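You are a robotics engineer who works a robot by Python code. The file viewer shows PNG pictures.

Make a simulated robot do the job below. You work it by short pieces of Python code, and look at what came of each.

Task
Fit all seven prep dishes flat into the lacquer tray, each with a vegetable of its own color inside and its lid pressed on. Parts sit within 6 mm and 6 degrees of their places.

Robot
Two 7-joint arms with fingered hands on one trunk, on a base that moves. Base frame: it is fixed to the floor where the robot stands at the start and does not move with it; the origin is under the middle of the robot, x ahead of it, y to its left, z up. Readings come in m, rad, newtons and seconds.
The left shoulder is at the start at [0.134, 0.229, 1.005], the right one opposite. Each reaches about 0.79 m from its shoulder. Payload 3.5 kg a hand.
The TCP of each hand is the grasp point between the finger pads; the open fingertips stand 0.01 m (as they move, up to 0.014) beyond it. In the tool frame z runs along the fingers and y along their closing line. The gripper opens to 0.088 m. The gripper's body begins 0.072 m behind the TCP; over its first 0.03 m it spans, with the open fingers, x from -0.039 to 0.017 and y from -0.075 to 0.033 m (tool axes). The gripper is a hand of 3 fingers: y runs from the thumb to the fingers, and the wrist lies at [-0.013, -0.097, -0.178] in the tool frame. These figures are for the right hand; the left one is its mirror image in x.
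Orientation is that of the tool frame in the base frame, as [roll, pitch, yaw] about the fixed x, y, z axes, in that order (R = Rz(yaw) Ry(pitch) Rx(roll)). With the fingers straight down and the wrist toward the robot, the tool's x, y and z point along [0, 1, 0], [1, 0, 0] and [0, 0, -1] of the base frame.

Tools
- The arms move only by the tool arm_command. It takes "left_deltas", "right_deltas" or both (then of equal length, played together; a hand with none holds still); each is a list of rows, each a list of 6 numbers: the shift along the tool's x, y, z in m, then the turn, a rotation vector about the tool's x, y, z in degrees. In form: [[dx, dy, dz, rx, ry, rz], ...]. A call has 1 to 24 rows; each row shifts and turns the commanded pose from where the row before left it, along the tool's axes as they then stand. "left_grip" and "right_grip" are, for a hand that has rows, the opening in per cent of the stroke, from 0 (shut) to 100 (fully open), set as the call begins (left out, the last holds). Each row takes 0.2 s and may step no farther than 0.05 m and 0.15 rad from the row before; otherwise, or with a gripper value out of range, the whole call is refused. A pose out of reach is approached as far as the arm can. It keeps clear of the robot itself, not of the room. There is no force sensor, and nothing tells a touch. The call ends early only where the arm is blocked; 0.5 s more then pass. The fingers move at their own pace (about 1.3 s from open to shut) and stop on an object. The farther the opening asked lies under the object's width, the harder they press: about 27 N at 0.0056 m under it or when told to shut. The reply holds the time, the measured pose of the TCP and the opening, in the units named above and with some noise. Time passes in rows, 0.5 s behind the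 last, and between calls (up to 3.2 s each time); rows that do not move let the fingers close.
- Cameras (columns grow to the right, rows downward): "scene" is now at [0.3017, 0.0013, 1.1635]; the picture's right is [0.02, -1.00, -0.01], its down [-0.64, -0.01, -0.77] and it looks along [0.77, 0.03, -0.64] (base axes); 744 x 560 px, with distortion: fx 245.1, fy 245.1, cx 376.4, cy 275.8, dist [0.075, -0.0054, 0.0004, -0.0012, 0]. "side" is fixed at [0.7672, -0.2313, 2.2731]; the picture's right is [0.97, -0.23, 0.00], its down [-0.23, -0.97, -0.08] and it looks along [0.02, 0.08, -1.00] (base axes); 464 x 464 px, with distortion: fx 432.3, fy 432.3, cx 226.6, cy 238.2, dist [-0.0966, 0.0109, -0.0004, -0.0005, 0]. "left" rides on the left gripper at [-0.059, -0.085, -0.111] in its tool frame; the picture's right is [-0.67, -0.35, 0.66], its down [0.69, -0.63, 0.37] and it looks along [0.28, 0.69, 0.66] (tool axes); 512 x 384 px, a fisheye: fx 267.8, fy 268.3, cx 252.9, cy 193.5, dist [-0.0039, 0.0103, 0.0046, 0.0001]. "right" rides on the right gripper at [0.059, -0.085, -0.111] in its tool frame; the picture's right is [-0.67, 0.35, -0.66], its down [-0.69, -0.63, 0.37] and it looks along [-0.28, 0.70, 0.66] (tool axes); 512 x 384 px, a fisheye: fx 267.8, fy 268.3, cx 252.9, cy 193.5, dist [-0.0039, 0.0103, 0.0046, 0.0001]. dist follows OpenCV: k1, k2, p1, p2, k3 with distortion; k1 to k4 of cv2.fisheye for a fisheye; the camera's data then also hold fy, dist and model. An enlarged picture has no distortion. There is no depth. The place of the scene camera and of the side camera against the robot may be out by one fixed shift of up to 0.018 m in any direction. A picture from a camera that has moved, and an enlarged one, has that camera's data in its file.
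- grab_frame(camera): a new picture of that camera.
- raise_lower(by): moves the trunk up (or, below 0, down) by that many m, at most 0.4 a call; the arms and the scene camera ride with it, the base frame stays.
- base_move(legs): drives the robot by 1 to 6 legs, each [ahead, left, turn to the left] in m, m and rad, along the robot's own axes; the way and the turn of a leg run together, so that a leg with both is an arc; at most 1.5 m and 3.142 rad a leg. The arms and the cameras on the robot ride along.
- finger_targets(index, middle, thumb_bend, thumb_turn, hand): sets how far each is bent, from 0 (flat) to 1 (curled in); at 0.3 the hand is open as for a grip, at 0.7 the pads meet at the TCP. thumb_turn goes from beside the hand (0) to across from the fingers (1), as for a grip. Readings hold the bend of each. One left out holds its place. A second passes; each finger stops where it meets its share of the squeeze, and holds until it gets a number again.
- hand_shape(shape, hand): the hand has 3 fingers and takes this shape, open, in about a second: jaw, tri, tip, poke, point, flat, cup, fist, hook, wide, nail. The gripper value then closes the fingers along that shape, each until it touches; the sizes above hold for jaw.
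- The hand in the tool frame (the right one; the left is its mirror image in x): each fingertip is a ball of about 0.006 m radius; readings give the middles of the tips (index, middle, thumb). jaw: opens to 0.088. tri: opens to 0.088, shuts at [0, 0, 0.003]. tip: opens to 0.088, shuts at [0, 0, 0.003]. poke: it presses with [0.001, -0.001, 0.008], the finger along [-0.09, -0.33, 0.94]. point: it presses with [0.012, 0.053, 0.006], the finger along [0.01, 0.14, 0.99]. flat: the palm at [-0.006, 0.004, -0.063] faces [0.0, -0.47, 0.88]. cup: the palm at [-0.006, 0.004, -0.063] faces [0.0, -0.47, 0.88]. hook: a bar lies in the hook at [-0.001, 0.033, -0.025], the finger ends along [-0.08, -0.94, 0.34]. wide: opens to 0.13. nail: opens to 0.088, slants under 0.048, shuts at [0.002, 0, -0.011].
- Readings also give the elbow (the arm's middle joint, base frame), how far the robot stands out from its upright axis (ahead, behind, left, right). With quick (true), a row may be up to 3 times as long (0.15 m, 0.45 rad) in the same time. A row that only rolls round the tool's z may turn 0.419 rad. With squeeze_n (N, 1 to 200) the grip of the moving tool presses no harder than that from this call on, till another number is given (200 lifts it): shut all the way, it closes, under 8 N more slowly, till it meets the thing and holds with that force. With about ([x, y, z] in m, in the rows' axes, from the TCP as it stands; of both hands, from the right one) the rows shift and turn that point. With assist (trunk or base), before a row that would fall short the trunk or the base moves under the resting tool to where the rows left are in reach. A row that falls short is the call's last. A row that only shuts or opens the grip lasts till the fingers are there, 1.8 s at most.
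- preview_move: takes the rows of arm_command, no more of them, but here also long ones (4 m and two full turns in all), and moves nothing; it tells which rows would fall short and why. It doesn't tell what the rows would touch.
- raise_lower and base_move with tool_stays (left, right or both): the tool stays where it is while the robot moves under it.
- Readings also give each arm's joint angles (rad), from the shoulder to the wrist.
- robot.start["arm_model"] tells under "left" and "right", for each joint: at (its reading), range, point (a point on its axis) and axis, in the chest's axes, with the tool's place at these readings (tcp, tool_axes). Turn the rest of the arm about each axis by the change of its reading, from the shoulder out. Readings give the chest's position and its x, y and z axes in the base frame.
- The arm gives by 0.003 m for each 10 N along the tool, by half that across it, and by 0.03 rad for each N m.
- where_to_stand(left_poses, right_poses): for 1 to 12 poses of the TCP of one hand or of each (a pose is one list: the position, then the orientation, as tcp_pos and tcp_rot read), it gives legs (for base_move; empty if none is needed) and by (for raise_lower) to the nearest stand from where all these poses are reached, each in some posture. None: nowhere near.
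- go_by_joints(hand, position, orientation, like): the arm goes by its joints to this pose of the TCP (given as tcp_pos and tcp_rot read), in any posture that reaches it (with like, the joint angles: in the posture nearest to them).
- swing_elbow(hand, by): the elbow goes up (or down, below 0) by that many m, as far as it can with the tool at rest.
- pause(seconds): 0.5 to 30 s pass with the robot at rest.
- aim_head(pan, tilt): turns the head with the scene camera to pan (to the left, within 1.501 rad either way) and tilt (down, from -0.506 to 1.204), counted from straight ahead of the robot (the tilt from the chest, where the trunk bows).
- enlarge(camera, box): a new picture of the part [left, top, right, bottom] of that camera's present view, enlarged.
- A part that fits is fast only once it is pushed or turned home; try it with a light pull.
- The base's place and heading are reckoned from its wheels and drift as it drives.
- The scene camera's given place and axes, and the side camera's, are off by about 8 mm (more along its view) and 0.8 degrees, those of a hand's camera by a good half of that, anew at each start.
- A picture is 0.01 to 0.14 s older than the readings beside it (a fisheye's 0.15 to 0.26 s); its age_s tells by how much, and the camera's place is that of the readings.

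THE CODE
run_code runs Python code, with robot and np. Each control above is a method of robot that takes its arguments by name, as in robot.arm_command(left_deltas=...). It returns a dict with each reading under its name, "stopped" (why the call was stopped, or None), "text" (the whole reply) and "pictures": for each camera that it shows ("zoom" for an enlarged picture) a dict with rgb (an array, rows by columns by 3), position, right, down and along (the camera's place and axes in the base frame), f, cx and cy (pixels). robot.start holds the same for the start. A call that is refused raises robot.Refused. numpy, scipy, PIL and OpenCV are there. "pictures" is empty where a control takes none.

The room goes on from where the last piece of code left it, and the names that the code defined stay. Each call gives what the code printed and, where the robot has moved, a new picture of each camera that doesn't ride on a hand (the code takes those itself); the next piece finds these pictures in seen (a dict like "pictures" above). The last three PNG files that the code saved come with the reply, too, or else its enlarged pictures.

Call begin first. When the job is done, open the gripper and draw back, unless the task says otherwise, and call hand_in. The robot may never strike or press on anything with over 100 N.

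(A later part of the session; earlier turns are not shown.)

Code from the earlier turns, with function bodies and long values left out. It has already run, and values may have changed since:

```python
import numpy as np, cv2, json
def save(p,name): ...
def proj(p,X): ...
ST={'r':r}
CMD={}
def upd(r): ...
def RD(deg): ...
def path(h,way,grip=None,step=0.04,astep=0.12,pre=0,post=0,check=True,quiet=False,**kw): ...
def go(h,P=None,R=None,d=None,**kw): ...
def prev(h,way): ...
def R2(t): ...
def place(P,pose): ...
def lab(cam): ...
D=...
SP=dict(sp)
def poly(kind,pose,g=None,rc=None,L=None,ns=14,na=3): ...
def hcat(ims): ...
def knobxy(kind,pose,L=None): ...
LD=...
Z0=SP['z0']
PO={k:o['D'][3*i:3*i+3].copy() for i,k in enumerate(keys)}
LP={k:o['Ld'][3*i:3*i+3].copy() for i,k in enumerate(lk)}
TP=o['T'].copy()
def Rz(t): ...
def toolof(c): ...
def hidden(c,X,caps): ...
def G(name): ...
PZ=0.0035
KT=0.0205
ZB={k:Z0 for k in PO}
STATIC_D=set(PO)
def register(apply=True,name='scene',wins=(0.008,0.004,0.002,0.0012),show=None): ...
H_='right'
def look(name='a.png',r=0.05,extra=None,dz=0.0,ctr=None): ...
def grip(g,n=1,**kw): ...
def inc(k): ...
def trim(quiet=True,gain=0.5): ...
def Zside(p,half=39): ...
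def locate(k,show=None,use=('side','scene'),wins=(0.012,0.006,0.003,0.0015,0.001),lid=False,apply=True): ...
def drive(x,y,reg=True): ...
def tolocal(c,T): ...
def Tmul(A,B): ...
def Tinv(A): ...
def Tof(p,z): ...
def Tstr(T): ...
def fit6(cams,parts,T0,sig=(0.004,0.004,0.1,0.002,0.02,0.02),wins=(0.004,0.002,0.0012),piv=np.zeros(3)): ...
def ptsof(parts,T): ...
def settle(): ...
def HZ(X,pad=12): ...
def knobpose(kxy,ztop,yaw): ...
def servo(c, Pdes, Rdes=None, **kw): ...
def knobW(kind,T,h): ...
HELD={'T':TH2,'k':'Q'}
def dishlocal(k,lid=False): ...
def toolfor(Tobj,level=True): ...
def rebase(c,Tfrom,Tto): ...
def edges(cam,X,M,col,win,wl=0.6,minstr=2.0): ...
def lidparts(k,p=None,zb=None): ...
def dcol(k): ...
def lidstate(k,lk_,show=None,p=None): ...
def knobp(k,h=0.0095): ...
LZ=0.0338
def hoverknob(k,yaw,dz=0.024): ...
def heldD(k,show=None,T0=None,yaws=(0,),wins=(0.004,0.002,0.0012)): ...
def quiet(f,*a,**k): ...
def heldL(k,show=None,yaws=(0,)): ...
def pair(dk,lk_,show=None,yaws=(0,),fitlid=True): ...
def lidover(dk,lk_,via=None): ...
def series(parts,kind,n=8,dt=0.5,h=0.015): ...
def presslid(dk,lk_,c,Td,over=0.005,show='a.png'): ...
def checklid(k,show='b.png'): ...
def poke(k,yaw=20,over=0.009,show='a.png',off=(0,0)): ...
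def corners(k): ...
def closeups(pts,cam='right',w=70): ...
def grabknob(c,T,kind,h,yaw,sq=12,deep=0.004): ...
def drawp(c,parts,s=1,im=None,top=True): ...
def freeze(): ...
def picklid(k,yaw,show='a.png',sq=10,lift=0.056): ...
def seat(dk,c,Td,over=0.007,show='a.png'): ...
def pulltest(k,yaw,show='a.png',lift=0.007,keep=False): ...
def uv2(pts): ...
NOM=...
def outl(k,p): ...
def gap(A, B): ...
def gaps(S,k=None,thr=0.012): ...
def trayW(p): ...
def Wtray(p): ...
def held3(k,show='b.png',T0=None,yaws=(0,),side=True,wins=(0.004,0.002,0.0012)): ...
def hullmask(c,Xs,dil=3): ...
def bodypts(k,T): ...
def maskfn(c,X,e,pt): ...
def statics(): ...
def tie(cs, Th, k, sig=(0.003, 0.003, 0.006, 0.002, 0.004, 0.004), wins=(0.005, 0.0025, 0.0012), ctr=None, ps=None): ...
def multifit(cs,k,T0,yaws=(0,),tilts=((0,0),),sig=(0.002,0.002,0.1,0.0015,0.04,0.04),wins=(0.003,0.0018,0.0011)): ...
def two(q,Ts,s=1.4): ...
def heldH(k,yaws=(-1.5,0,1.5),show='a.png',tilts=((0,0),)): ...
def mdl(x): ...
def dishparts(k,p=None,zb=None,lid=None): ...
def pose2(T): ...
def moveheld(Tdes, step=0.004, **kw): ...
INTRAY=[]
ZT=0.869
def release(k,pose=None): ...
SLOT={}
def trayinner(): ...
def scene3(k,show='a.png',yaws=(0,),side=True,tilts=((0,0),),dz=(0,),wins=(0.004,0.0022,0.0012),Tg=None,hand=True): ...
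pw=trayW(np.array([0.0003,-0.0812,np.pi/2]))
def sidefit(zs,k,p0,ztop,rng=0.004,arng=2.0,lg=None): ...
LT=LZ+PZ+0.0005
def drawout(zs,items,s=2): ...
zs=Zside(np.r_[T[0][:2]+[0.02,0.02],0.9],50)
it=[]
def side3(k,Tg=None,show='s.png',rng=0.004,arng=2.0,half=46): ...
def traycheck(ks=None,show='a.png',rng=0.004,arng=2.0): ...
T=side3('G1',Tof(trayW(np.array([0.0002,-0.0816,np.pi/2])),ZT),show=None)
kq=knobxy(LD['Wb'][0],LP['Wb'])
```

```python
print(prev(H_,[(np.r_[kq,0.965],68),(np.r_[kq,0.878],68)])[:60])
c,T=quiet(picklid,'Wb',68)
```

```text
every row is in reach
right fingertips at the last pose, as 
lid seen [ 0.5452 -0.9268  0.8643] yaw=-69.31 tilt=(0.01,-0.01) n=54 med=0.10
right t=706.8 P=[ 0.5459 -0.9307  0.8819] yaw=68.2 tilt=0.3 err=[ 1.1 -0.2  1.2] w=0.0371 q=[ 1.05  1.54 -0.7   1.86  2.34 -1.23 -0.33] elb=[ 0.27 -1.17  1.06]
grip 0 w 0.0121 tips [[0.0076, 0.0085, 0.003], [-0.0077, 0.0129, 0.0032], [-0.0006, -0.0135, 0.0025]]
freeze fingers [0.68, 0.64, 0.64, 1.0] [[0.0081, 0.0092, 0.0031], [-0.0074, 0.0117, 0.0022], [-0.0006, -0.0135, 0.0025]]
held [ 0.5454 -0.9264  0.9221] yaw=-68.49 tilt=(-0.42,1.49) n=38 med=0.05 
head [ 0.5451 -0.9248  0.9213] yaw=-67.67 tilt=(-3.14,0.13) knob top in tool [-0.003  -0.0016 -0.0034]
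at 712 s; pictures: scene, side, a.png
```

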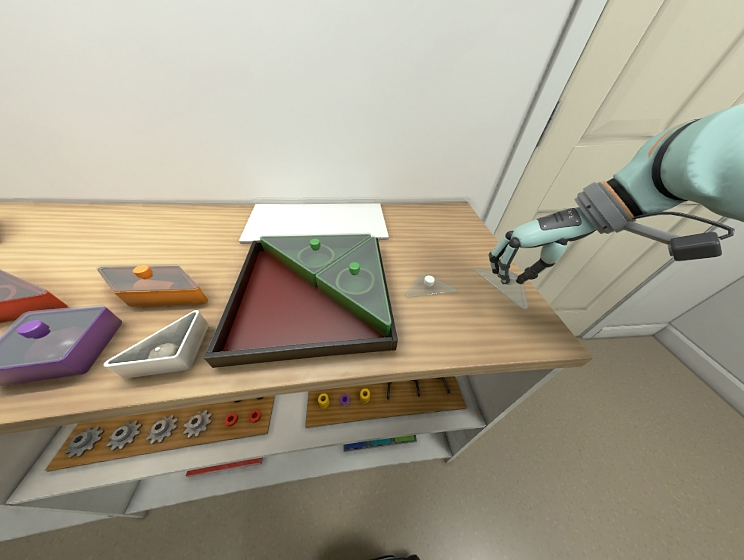

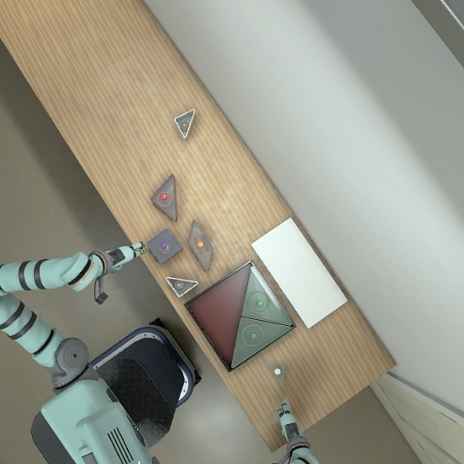

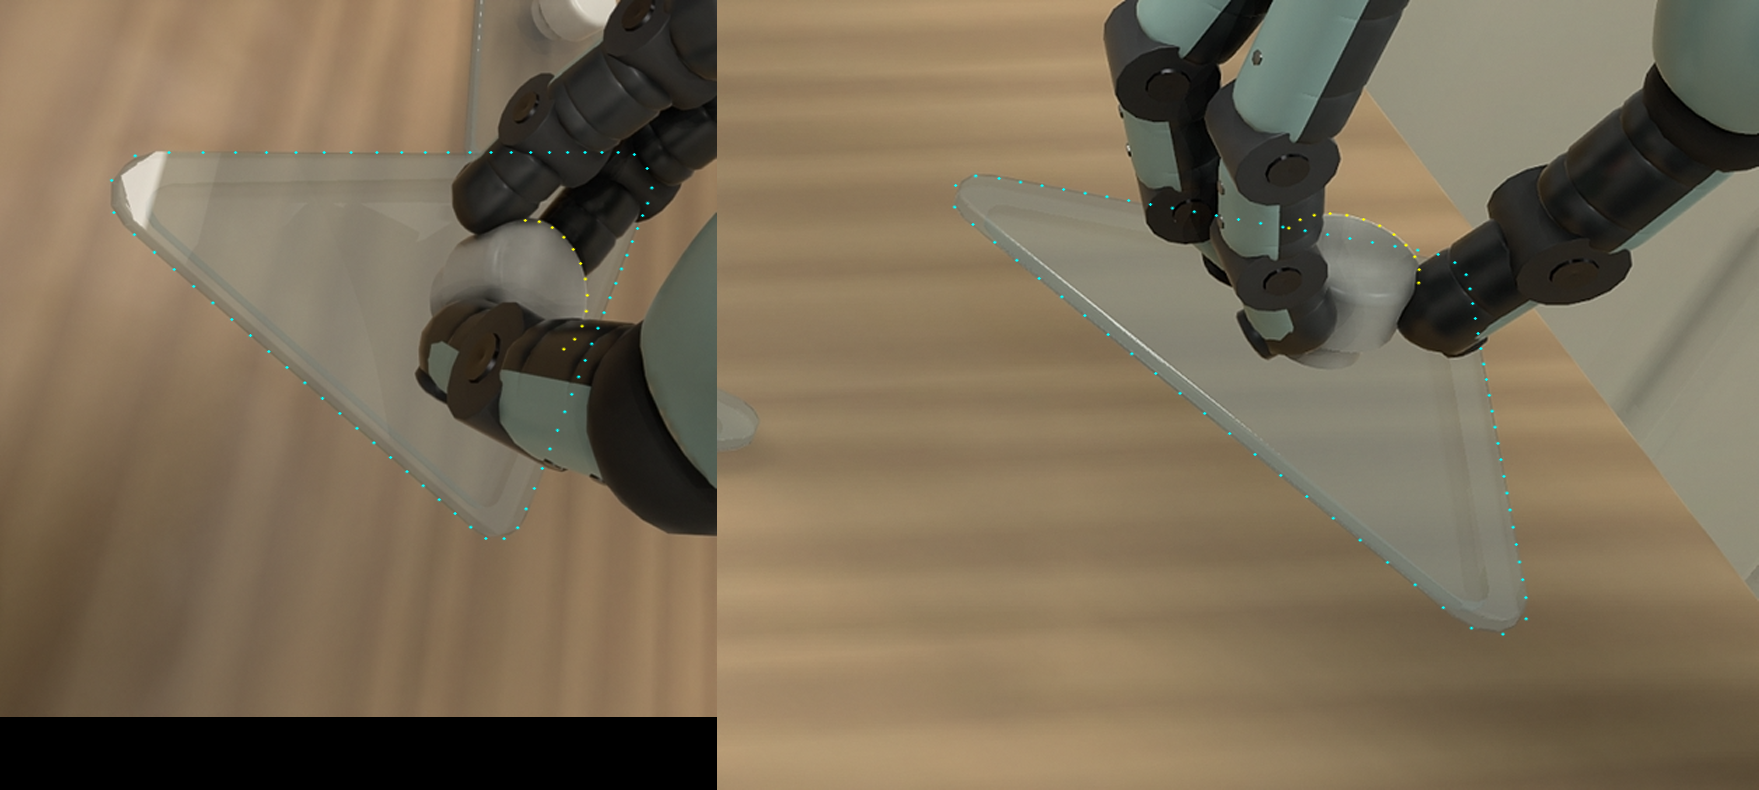

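```python
go(H_,d=[0,0,0.045],step=0.015,quiet=True)
go(H_,[0.55,-0.90,0.985],4,astep=0.08,quiet=True)
drive(-0.01,-0.20)
quiet(locate,'W1',wins=(0.004,0.002,0.001),show='c.png')
quiet(heldL,'Wb',None,(-2,0,2))
Tt=toolfor(Tof(PO['W1'],Z0+SP['H']+0.016)); print(Tt[0]); print(prev(H_,[(np.r_[Tt[0][:2],0.975],Tt[1]),Tt,(Tt[0]-[0,0,0.03],Tt[1])])[:100])
c,Td,Tl=quiet(lidover,'W1','Wb')
```

```text
register scene d(mm,mrad)= [-2.6  2.7 -6.3  1.4  0.5 -5.1] n=1842 med=0.41
base [-0.0174 -0.2106  0.0263]
locate W1 [ 0.5058 -0.4274] -133.56 deg moved [-0.3 -0.1] 0.03 n=56 med=0.02
held [ 0.5092 -0.4481  0.9679] yaw=-131.46 tilt=(1.51,1.01) n=35 med=0.05 
head [ 0.5093 -0.4469  0.9679] yaw=-131.88 tilt=(0.66,0.17) knob top in tool [-0.0035 -0.0014 -0.0029]
[ 0.5038 -0.4274  0.9314]
every row is in reach
right fingertips at the last pose, as now bent (base frame): [[0.636, -0.181, 
right t=721.4 P=[ 0.5084 -0.4285  0.933 ] yaw=3.0 tilt=2.0 err=[ 4.6 -1.1  1.6] w=0.0065 q=[ 1.46  1.47 -0.95  2.25  1.63 -1.62  1.65] elb=[ 0.27 -0.69  1.09]
dish [ 0.5053 -0.4274  0.8634] yaw=-133.57 tilt=(0.00,-0.00) n 6 8 
 predicted [-0.0023  0.0015  0.0505] yaw=-0.09 tilt=(-0.02,0.09) 
 lid in dish [-0.0024  0.0021  0.0499] yaw=-0.08 tilt=(0.35,-0.39) n=67 med=0.11
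right t=723.2 P=[ 0.5028 -0.4284  0.9245] yaw=2.3 tilt=1.6 err=[ 2.2 -0.6  0.5] w=0.0065 q=[ 1.44  1.48 -0.95  2.27  1.6  -1.61  1.67] elb=[ 0.26 -0.7   1.09]
dish [ 0.5077 -0.4254  0.8637] yaw=-133.59 tilt=(-0.00,0.00) n 10 17 
 predicted [ 0.0036 -0.0001  0.0434] yaw=-0.07 tilt=(0.13,-0.09) 
 lid in dish [ 0.0038 -0.0006  0.044 ] yaw=-0.04 tilt=(-1.00,-0.54) n=59 med=0.11
at 724 s; pictures: scene, side, c.png, a.png, b.png
```

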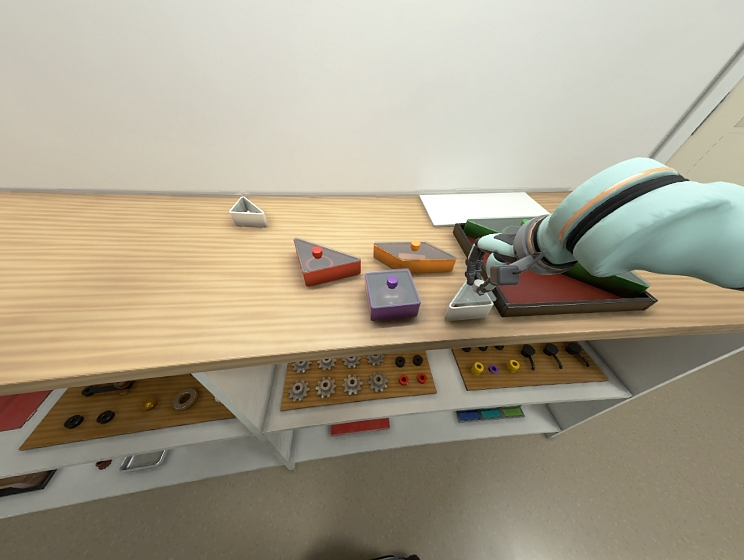

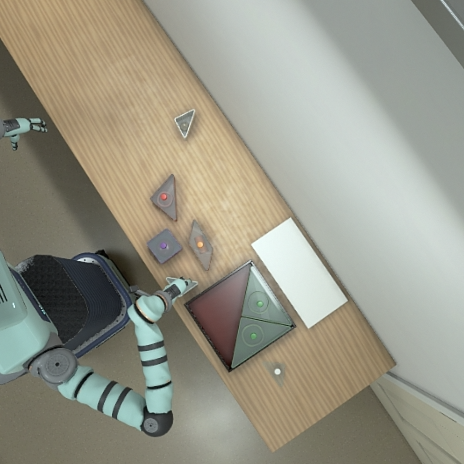

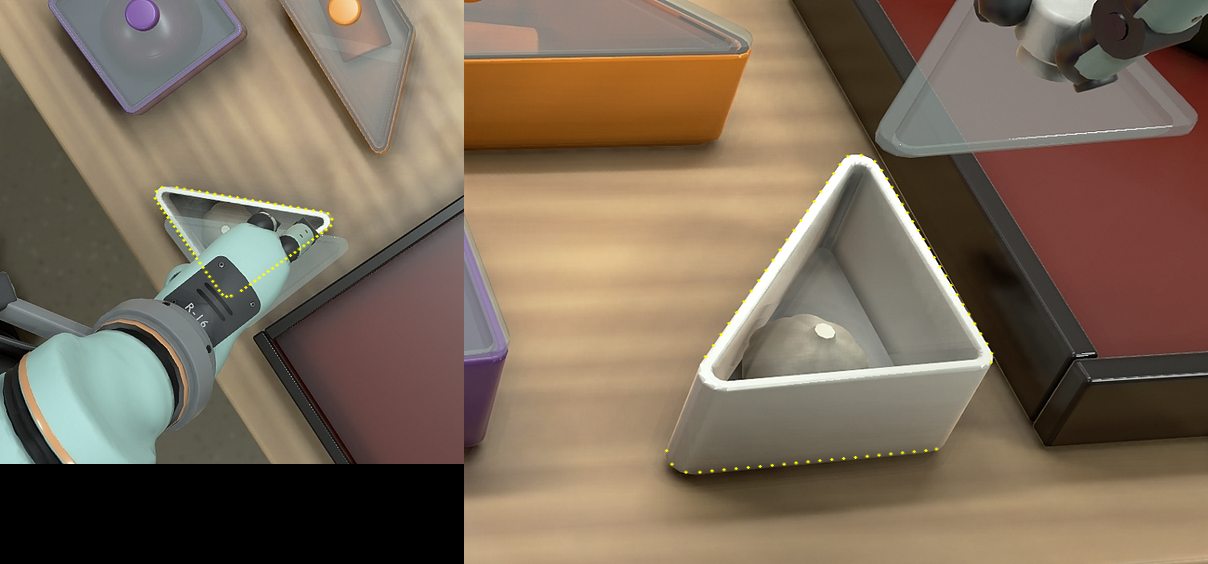

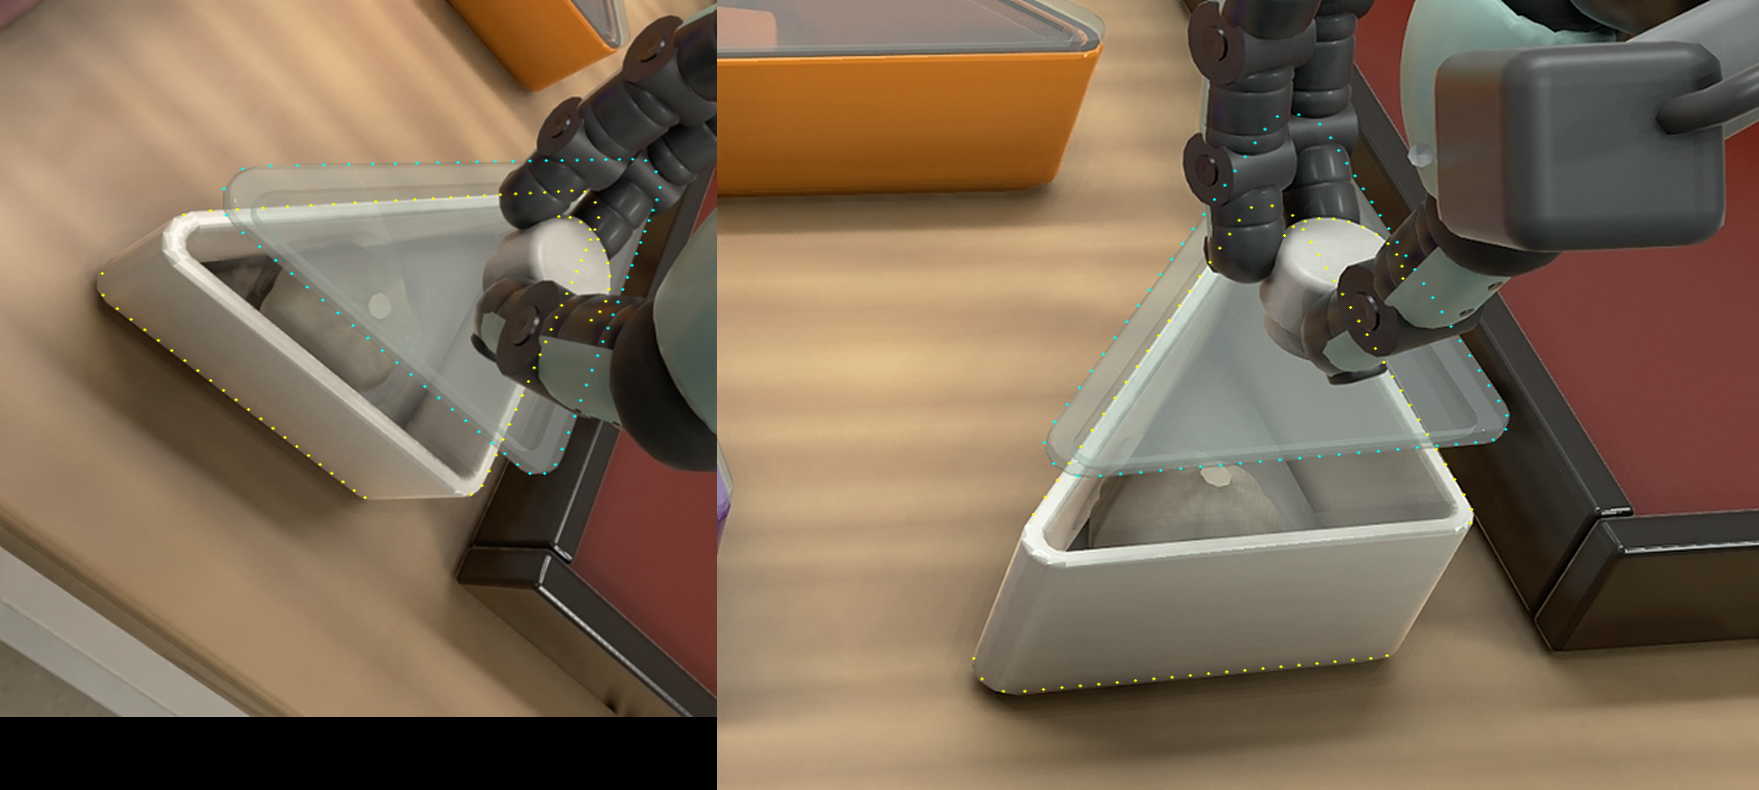

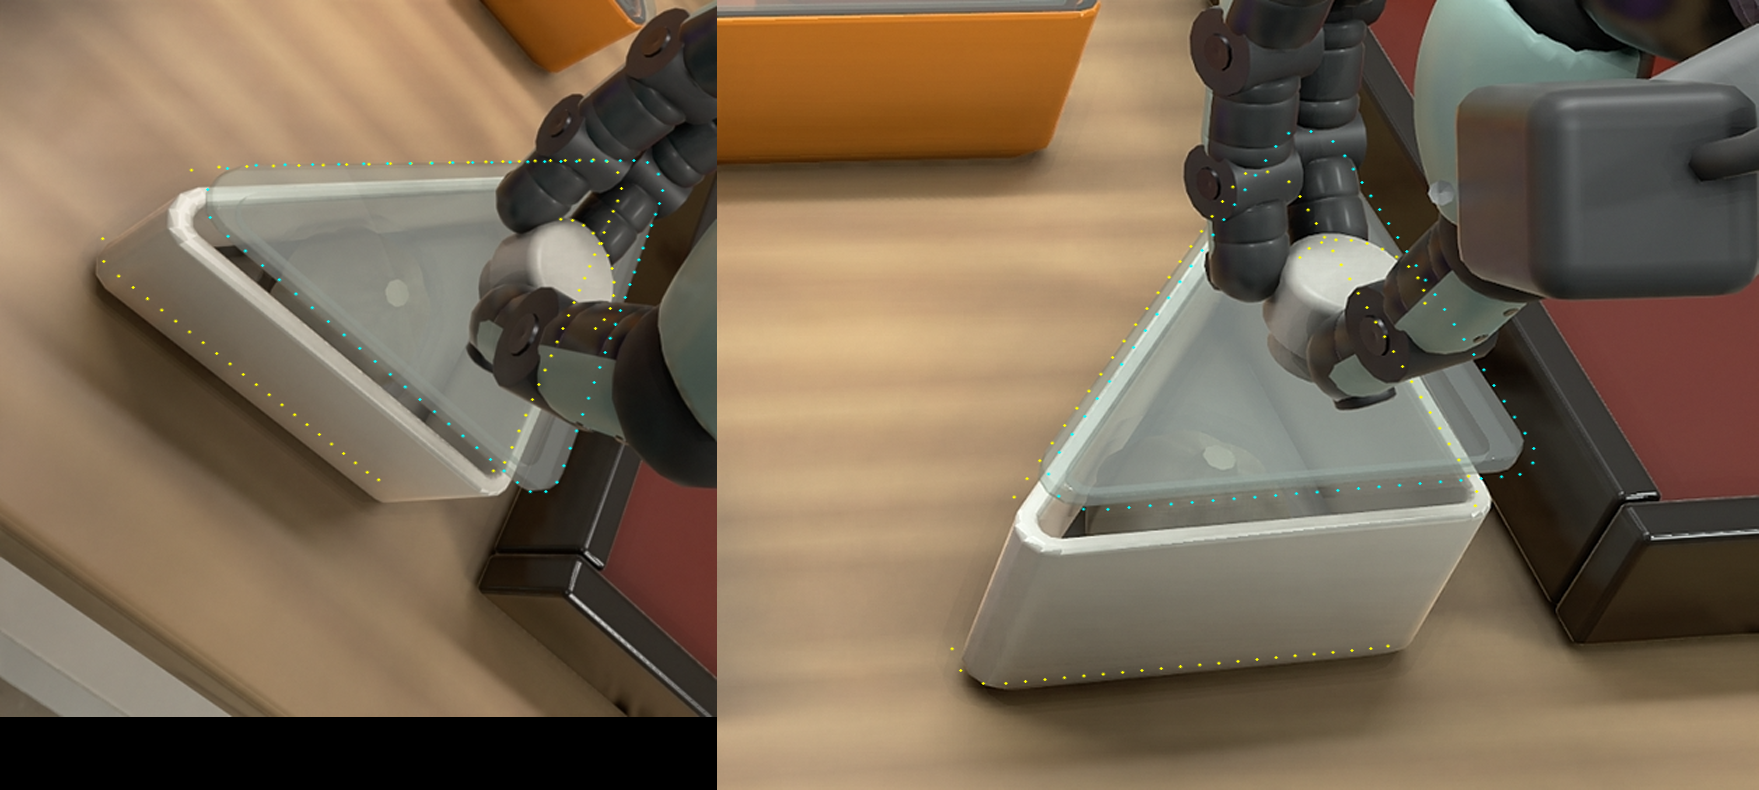

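```python
dishparts_2=dishparts
def dishparts(k,p=None,zb=None,lid=None):
    ps=dishparts_2(k,p,zb,lid)
    if D[k][1]=='white':
        if len(ps)==1: ps[0].update(col='bright',minstr=6,wl=1.0)
        else:
            ps[0].update(col='bright',minstr=5,wl=1.0); ps[2].update(col='bright',minstr=4,wl=1.0)
    return ps
c,Td,Tl=quiet(pair,'W1','Wb','b.png')
```

```text
dish [ 0.5046 -0.4272  0.8643] yaw=-133.57 tilt=(-0.00,0.01) n 38 41 
 predicted [0.0003 0.0004 0.0433] yaw=-0.06 tilt=(-1.00,-0.54) 
 lid in dish [0.0002 0.0004 0.0433] yaw=0.05 tilt=(-0.52,-0.71) n=71 med=0.10
at 724 s; pictures: b.png
```

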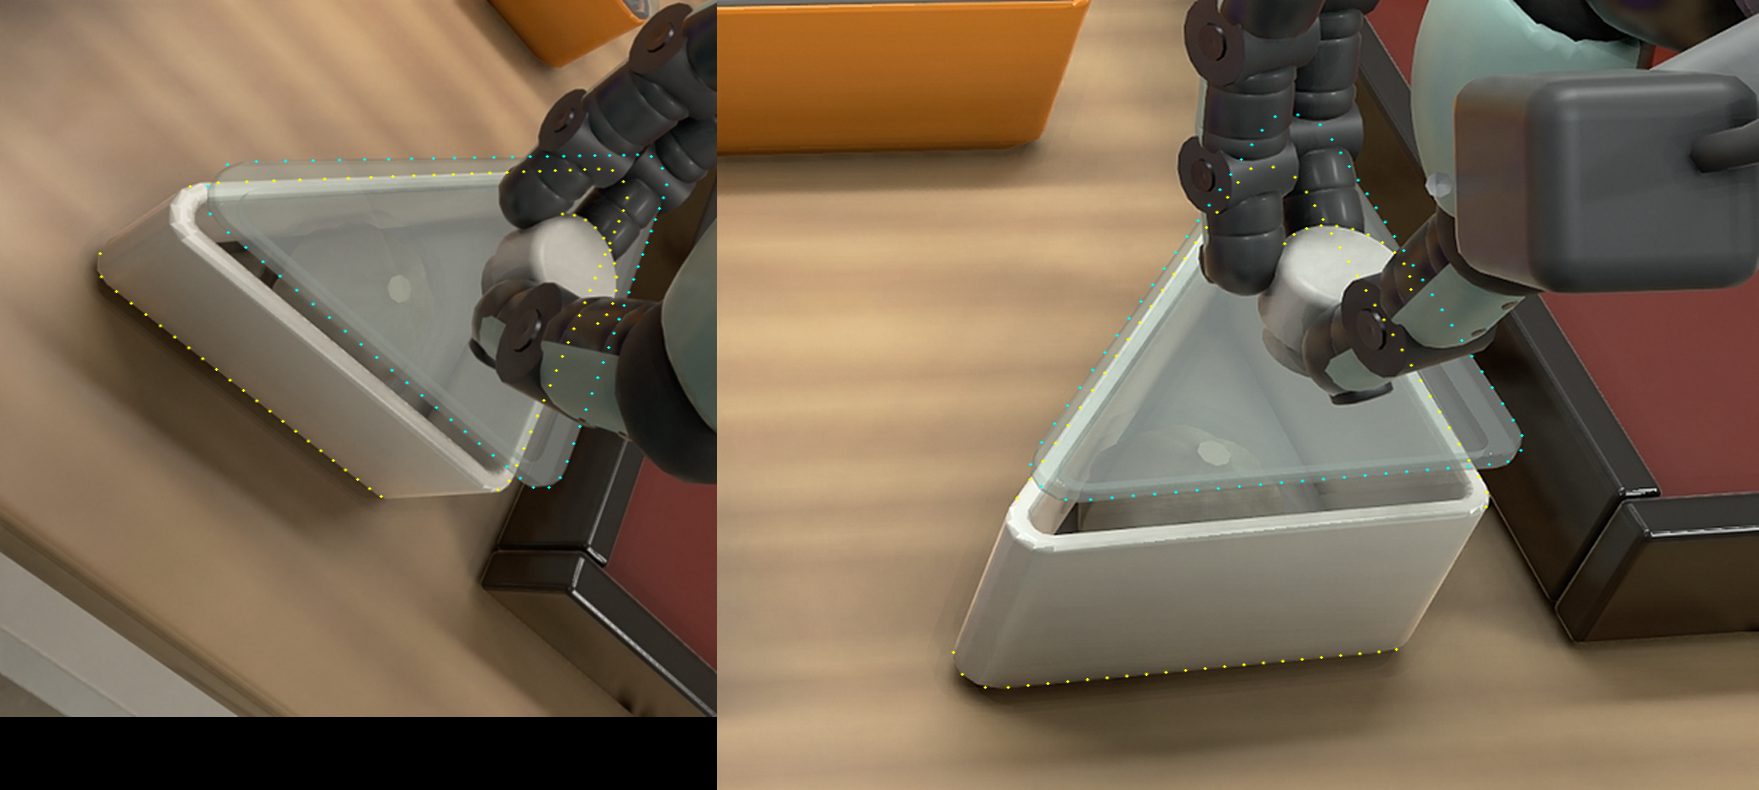

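```python
quiet(seat,'W1',c,Td,over=0.006)
look('b.png',r=0.07,ctr=np.r_[PO['W1'][:2],Z0+0.03]);
quiet(locate,'W1',wins=(0.003,0.002,0.001))
```

```text
give 5.4 mm -> about 18 N
grip 38 w 0.0346 tips [[0.0079, 0.0235, 0.0027], [-0.0068, 0.0232, 0.0042], [-0.0004, -0.0243, 0.0022]]
locate W1 [ 0.506  -0.4269] -133.42 deg moved [0.2 0.5] 0.15 n=167 med=0.19
at 731 s; pictures: scene, side, a.png, b.png
```

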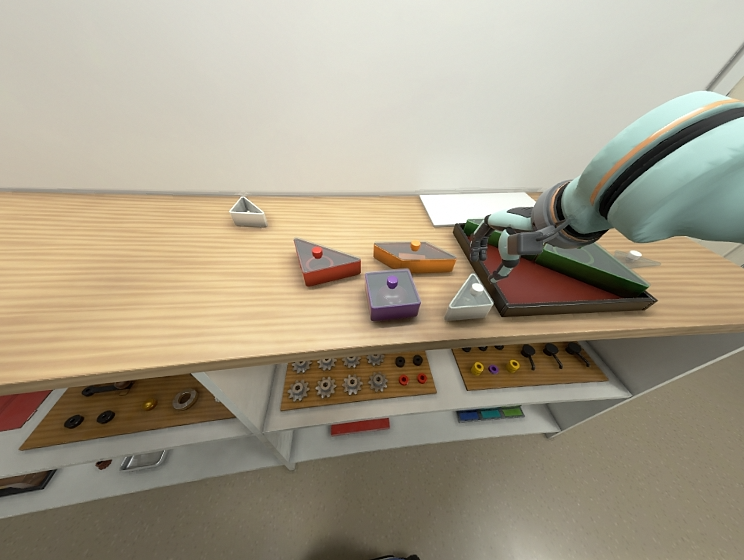

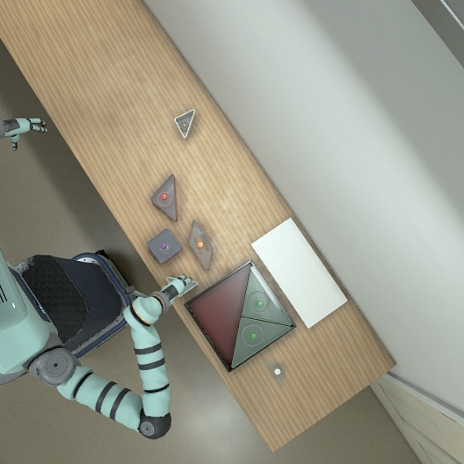

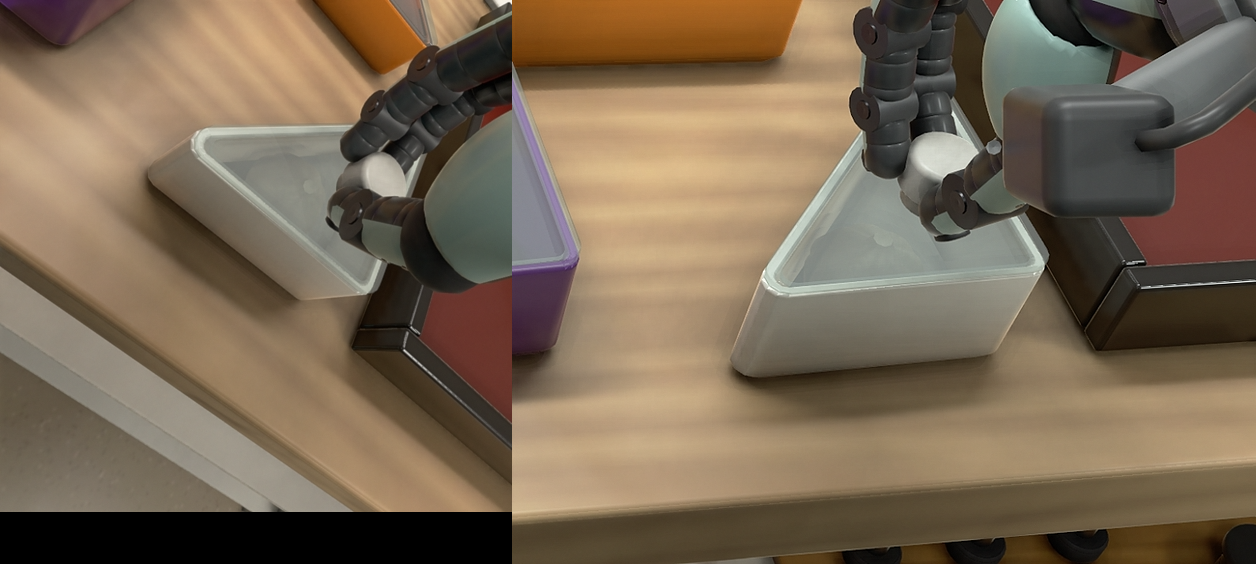

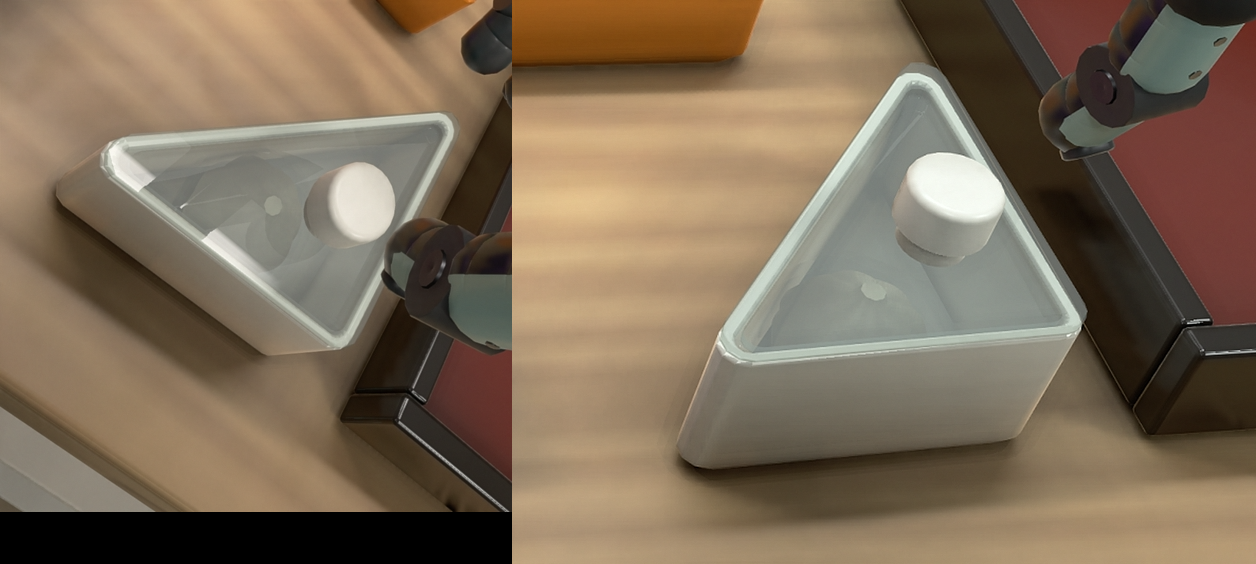

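```python
quiet(pulltest,'W1',8,lift=0.010)
STATIC_D.discard('W1')
T=scene3('W1',show='b.png',side=False,yaws=(-2,0,2))
```

```text
right t=735.1 P=[ 0.5054 -0.4301  0.9104] yaw=7.8 tilt=0.3 err=[1.4 0.1 3.2] w=0.0377 q=[ 1.36  1.49 -0.92  2.24  1.57 -1.47  1.5 ] elb=[ 0.26 -0.7   1.08]
grip 0 w 0.0303 tips [[0.0071, 0.019, 0.0035], [-0.0067, 0.0159, 0.0025], [-0.0003, -0.0244, 0.0021]]
freeze fingers [0.56, 0.7, 0.55, 1.0] [[0.0075, 0.0202, 0.003], [-0.0063, 0.0063, 0.0032], [0.0002, -0.0263, 0.003]]
 tie scene [-0.3 -0.   1.8  1.  -2.2 -9.3] sd [0.3 0.2 1.1 0.4 1.3 1.9] n=718 med=0.45
pred [ 0.5063 -0.4283  0.8689] yaw=-133.49 tilt=(0.05,0.02) 
fit  [ 0.4992 -0.4286  0.8634] yaw=-134.91 tilt=(0.16,-1.30) 65/102
in tray [-108.5  181.5] -134.61 above floor -5.6 {'W1|near': -15.3, 'W1|left': -107.6} knob in tool [-0.0007 -0.0094  0.006 ]
at 741 s; pictures: scene, side, a.png, b.png
```

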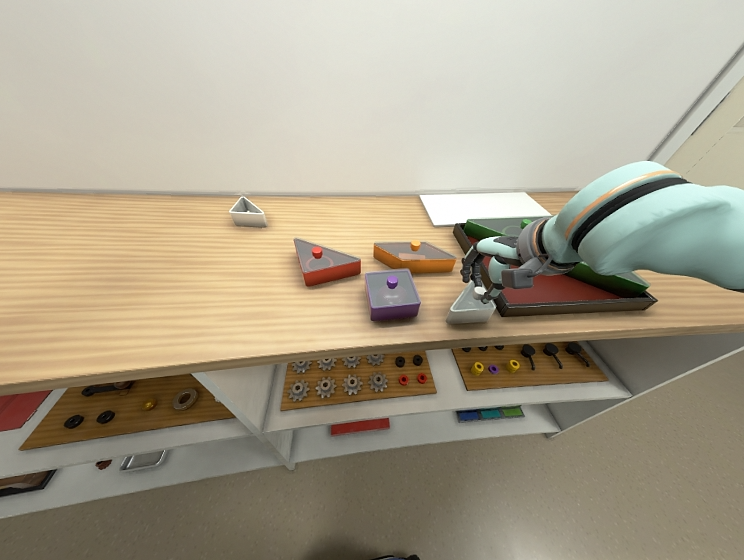

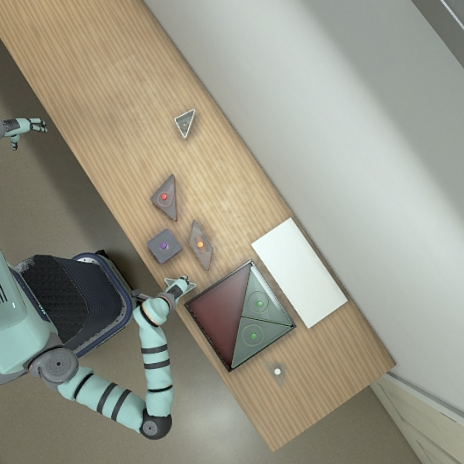

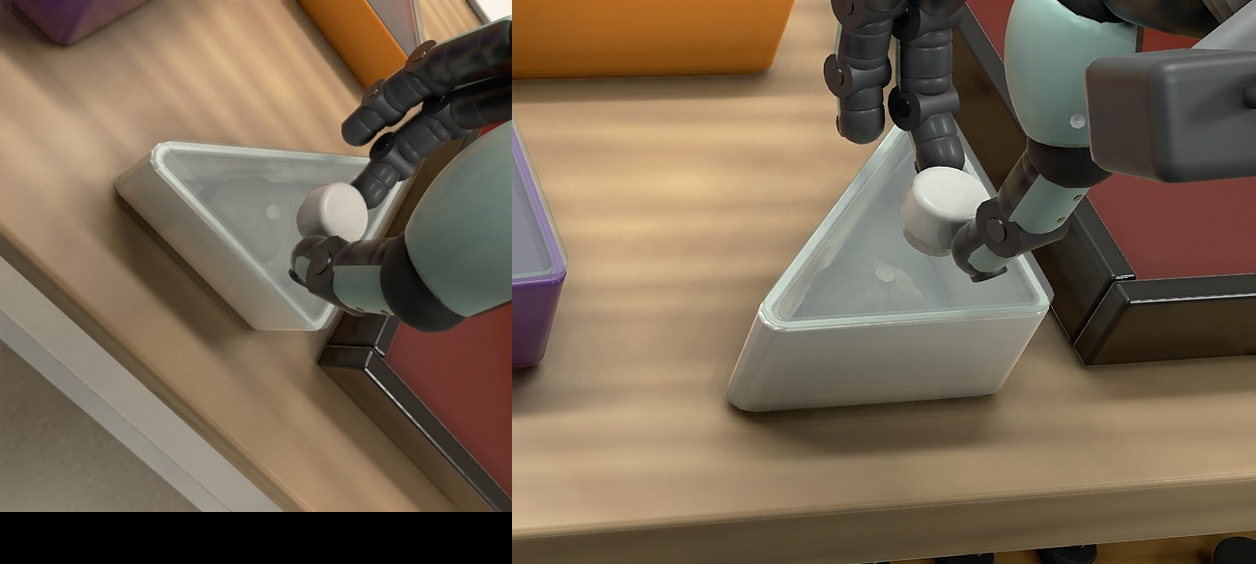

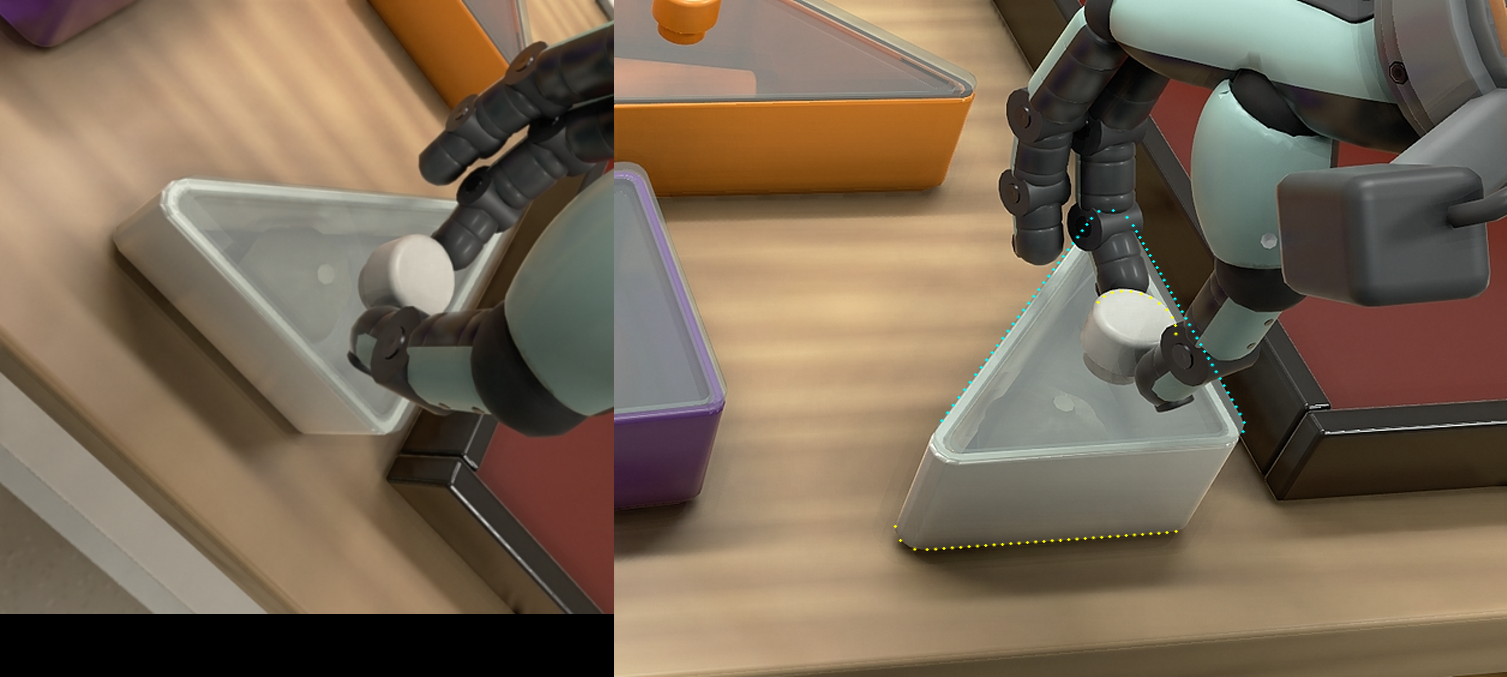

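```python
grip(52,4); go(H_,d=[0,0,0.02],step=0.005,quiet=True); go(H_,d=[0,0,0.03],step=0.015,quiet=True); settle()
PO['W1']=pose2(T); STATIC_D.add('W1')
x_=register()
quiet(locate,'W1',wins=(0.004,0.002,0.001),show='a.png')
T0=Tof(PO['W1'],Z0); c=HZ(ptsof(dishlocal('W1',True),T0))
T=fit6([c],dishlocal('W1',True),T0,sig=(0.003,0.003,0.01,0.0008,0.002,0.002)); print(Tstr(T))
save(drawp(tolocal(c,T),dishlocal('W1',True),1.5),'b.png'); print(ST['r']['right_shape'],ST['r']['right_fingertips'])
```

```text
grip 52 w 0.0441 tips [[0.0066, 0.028, 0.0034], [-0.007, 0.0293, 0.0036], [0.0001, -0.0287, 0.0035]]
register scene d(mm,mrad)= [-0.2 -0.1 -0.3  1.5 -0.3 -3.4] n=1701 med=0.42
locate W1 [ 0.4984 -0.4278] -135.04 deg moved [-0.8  0.8] -0.13 n=159 med=0.19
   fit6 d= [ 0.9 -2.6 -3.  -0.9  0.1  0.1] sd [0.2 0.2 3.8 0.6 2.  2. ] n=91 med=0.19
[ 0.4993 -0.4305  0.8624] yaw=-135.21 tilt=(0.01,0.01)
tri [[0.0066, 0.028, 0.0034], [-0.007, 0.0293, 0.0036], [0.0001, -0.0287, 0.0035]]
at 745 s; pictures: scene, side, a.png, b.png
```

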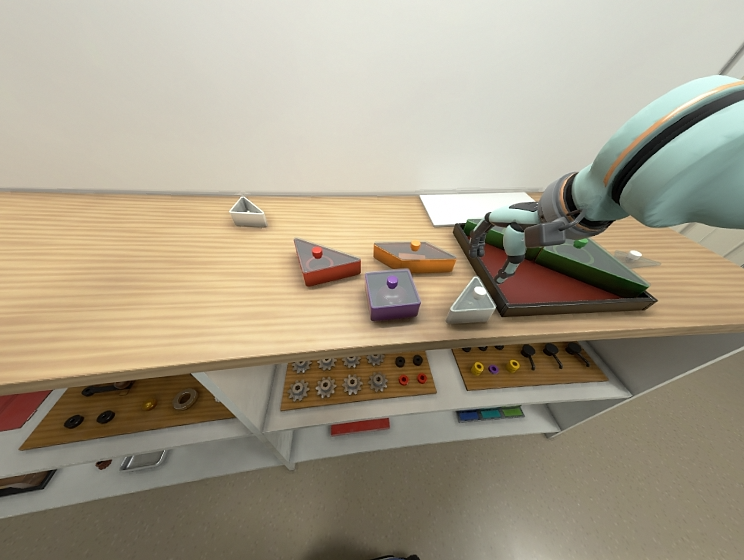

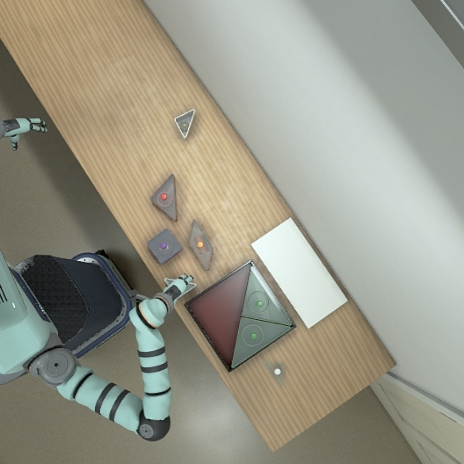

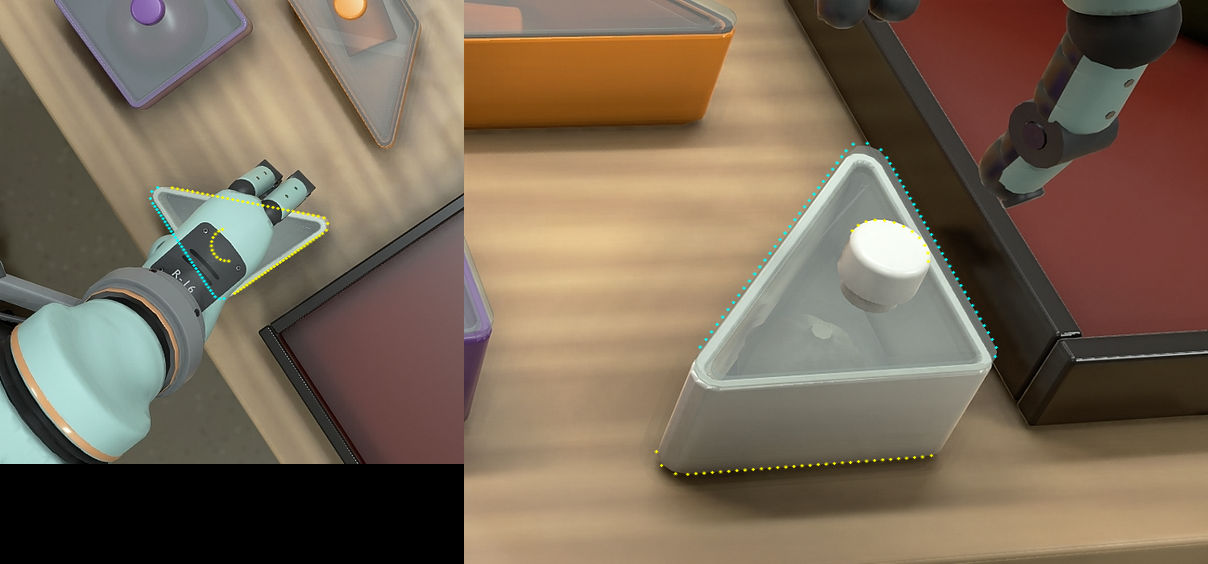

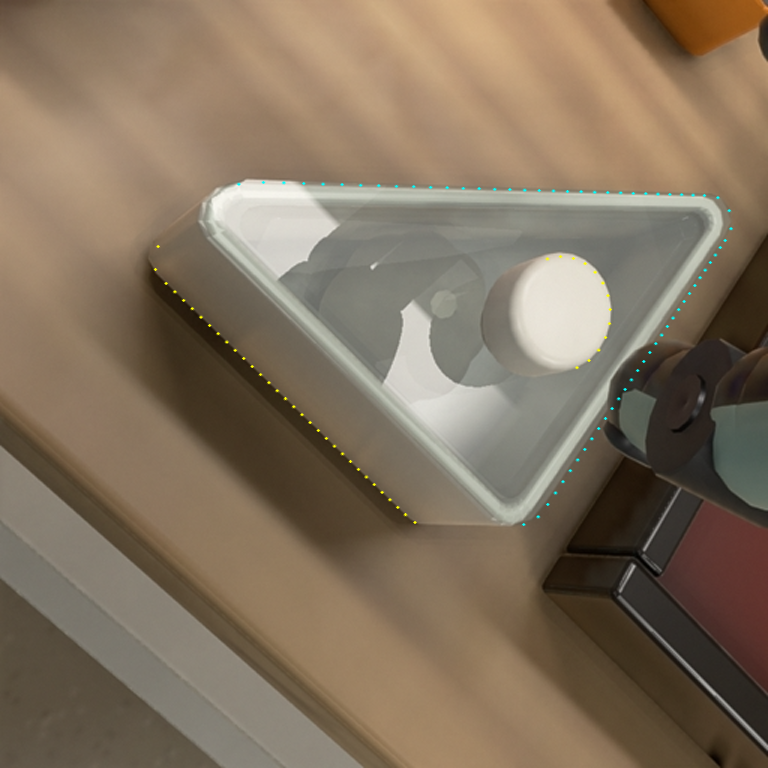

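```python
def toknob(k,yaw,deep=0.003,show='a.png'):
    if ST['r']['right_shape']!='tri': upd(robot.hand_shape(shape='tri',hand=H_))
    kt=np.r_[inc(k),ZB[k]+LZ+KT]; P0=knobpose(kt[:2],kt[2],yaw)
    path(H_,[(np.r_[P0[:2],max(CMD[H_][0][2],P0[2]+0.05)],yaw),(P0+[0,0,0.024],yaw)],grip=42,quiet=True); trim(); settle()
    T0=Tof(PO[k],ZB[k]); ps=dishlocal(k,True); c=HZ(ptsof(ps,T0))
    T=fit6([c],ps,T0,sig=(0.002,0.002,0.005,0.0005,0.001,0.001),wins=(0.003,0.0018,0.0011)); print('seen',Tstr(T),((T[0]-T0[0])*1000).round(1))
    assert np.abs(T[0]-T0[0]).max()<0.005
    kt2=knobW(D[k][0],T,LZ+KT); P,R=toolof(c); C=CMD[H_][0]; Pd=knobpose(kt2[:2],kt2[2]-deep,yaw); Pn=C+(Pd-P)
    zn=kt[2]-deep-0.002; Pn[2]=np.clip(Pn[2],zn-0.001,zn+0.001)
    go(H_,Pn,step=0.006); settle()
    if show: save(hcat([drawp(tolocal(c,T),ps,1.1)]+[q['rgb'] for q in look(None,r=0.04)]),show)
def takeup(k,yaw,lift=0.010,sq=12):
    grip(0,4,squeeze_n=sq); w=ST['r']['right_gripper_width']; assert 0.005<w<0.02,'bad grip'
    freeze(); HELD['T']=Tmul(Tinv((knobpose(inc(k),ZB[k]+LZ+KT-0.003,yaw),RD(yaw))),Tof(PO[k],ZB[k])); HELD['k']=k; STATIC_D.discard(k)
    go(H_,d=[0,0,lift],step=0.0015,quiet=True); settle()
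quiet(toknob,'W1',8)
```

```text
seen [ 0.4981 -0.4294  0.8626] yaw=-135.02 tilt=(0.00,-0.00) [-0.3 -1.5 -0.8]
right t=748.1 P=[ 0.4961 -0.4334  0.9128] yaw=7.9 tilt=0.1 err=[ 0.6 -0.8  0.5] w=0.0344 q=[ 1.35  1.52 -0.9   2.28  1.59 -1.47  1.51] elb=[ 0.25 -0.7   1.09]
at 749 s; pictures: scene, side, a.png
```

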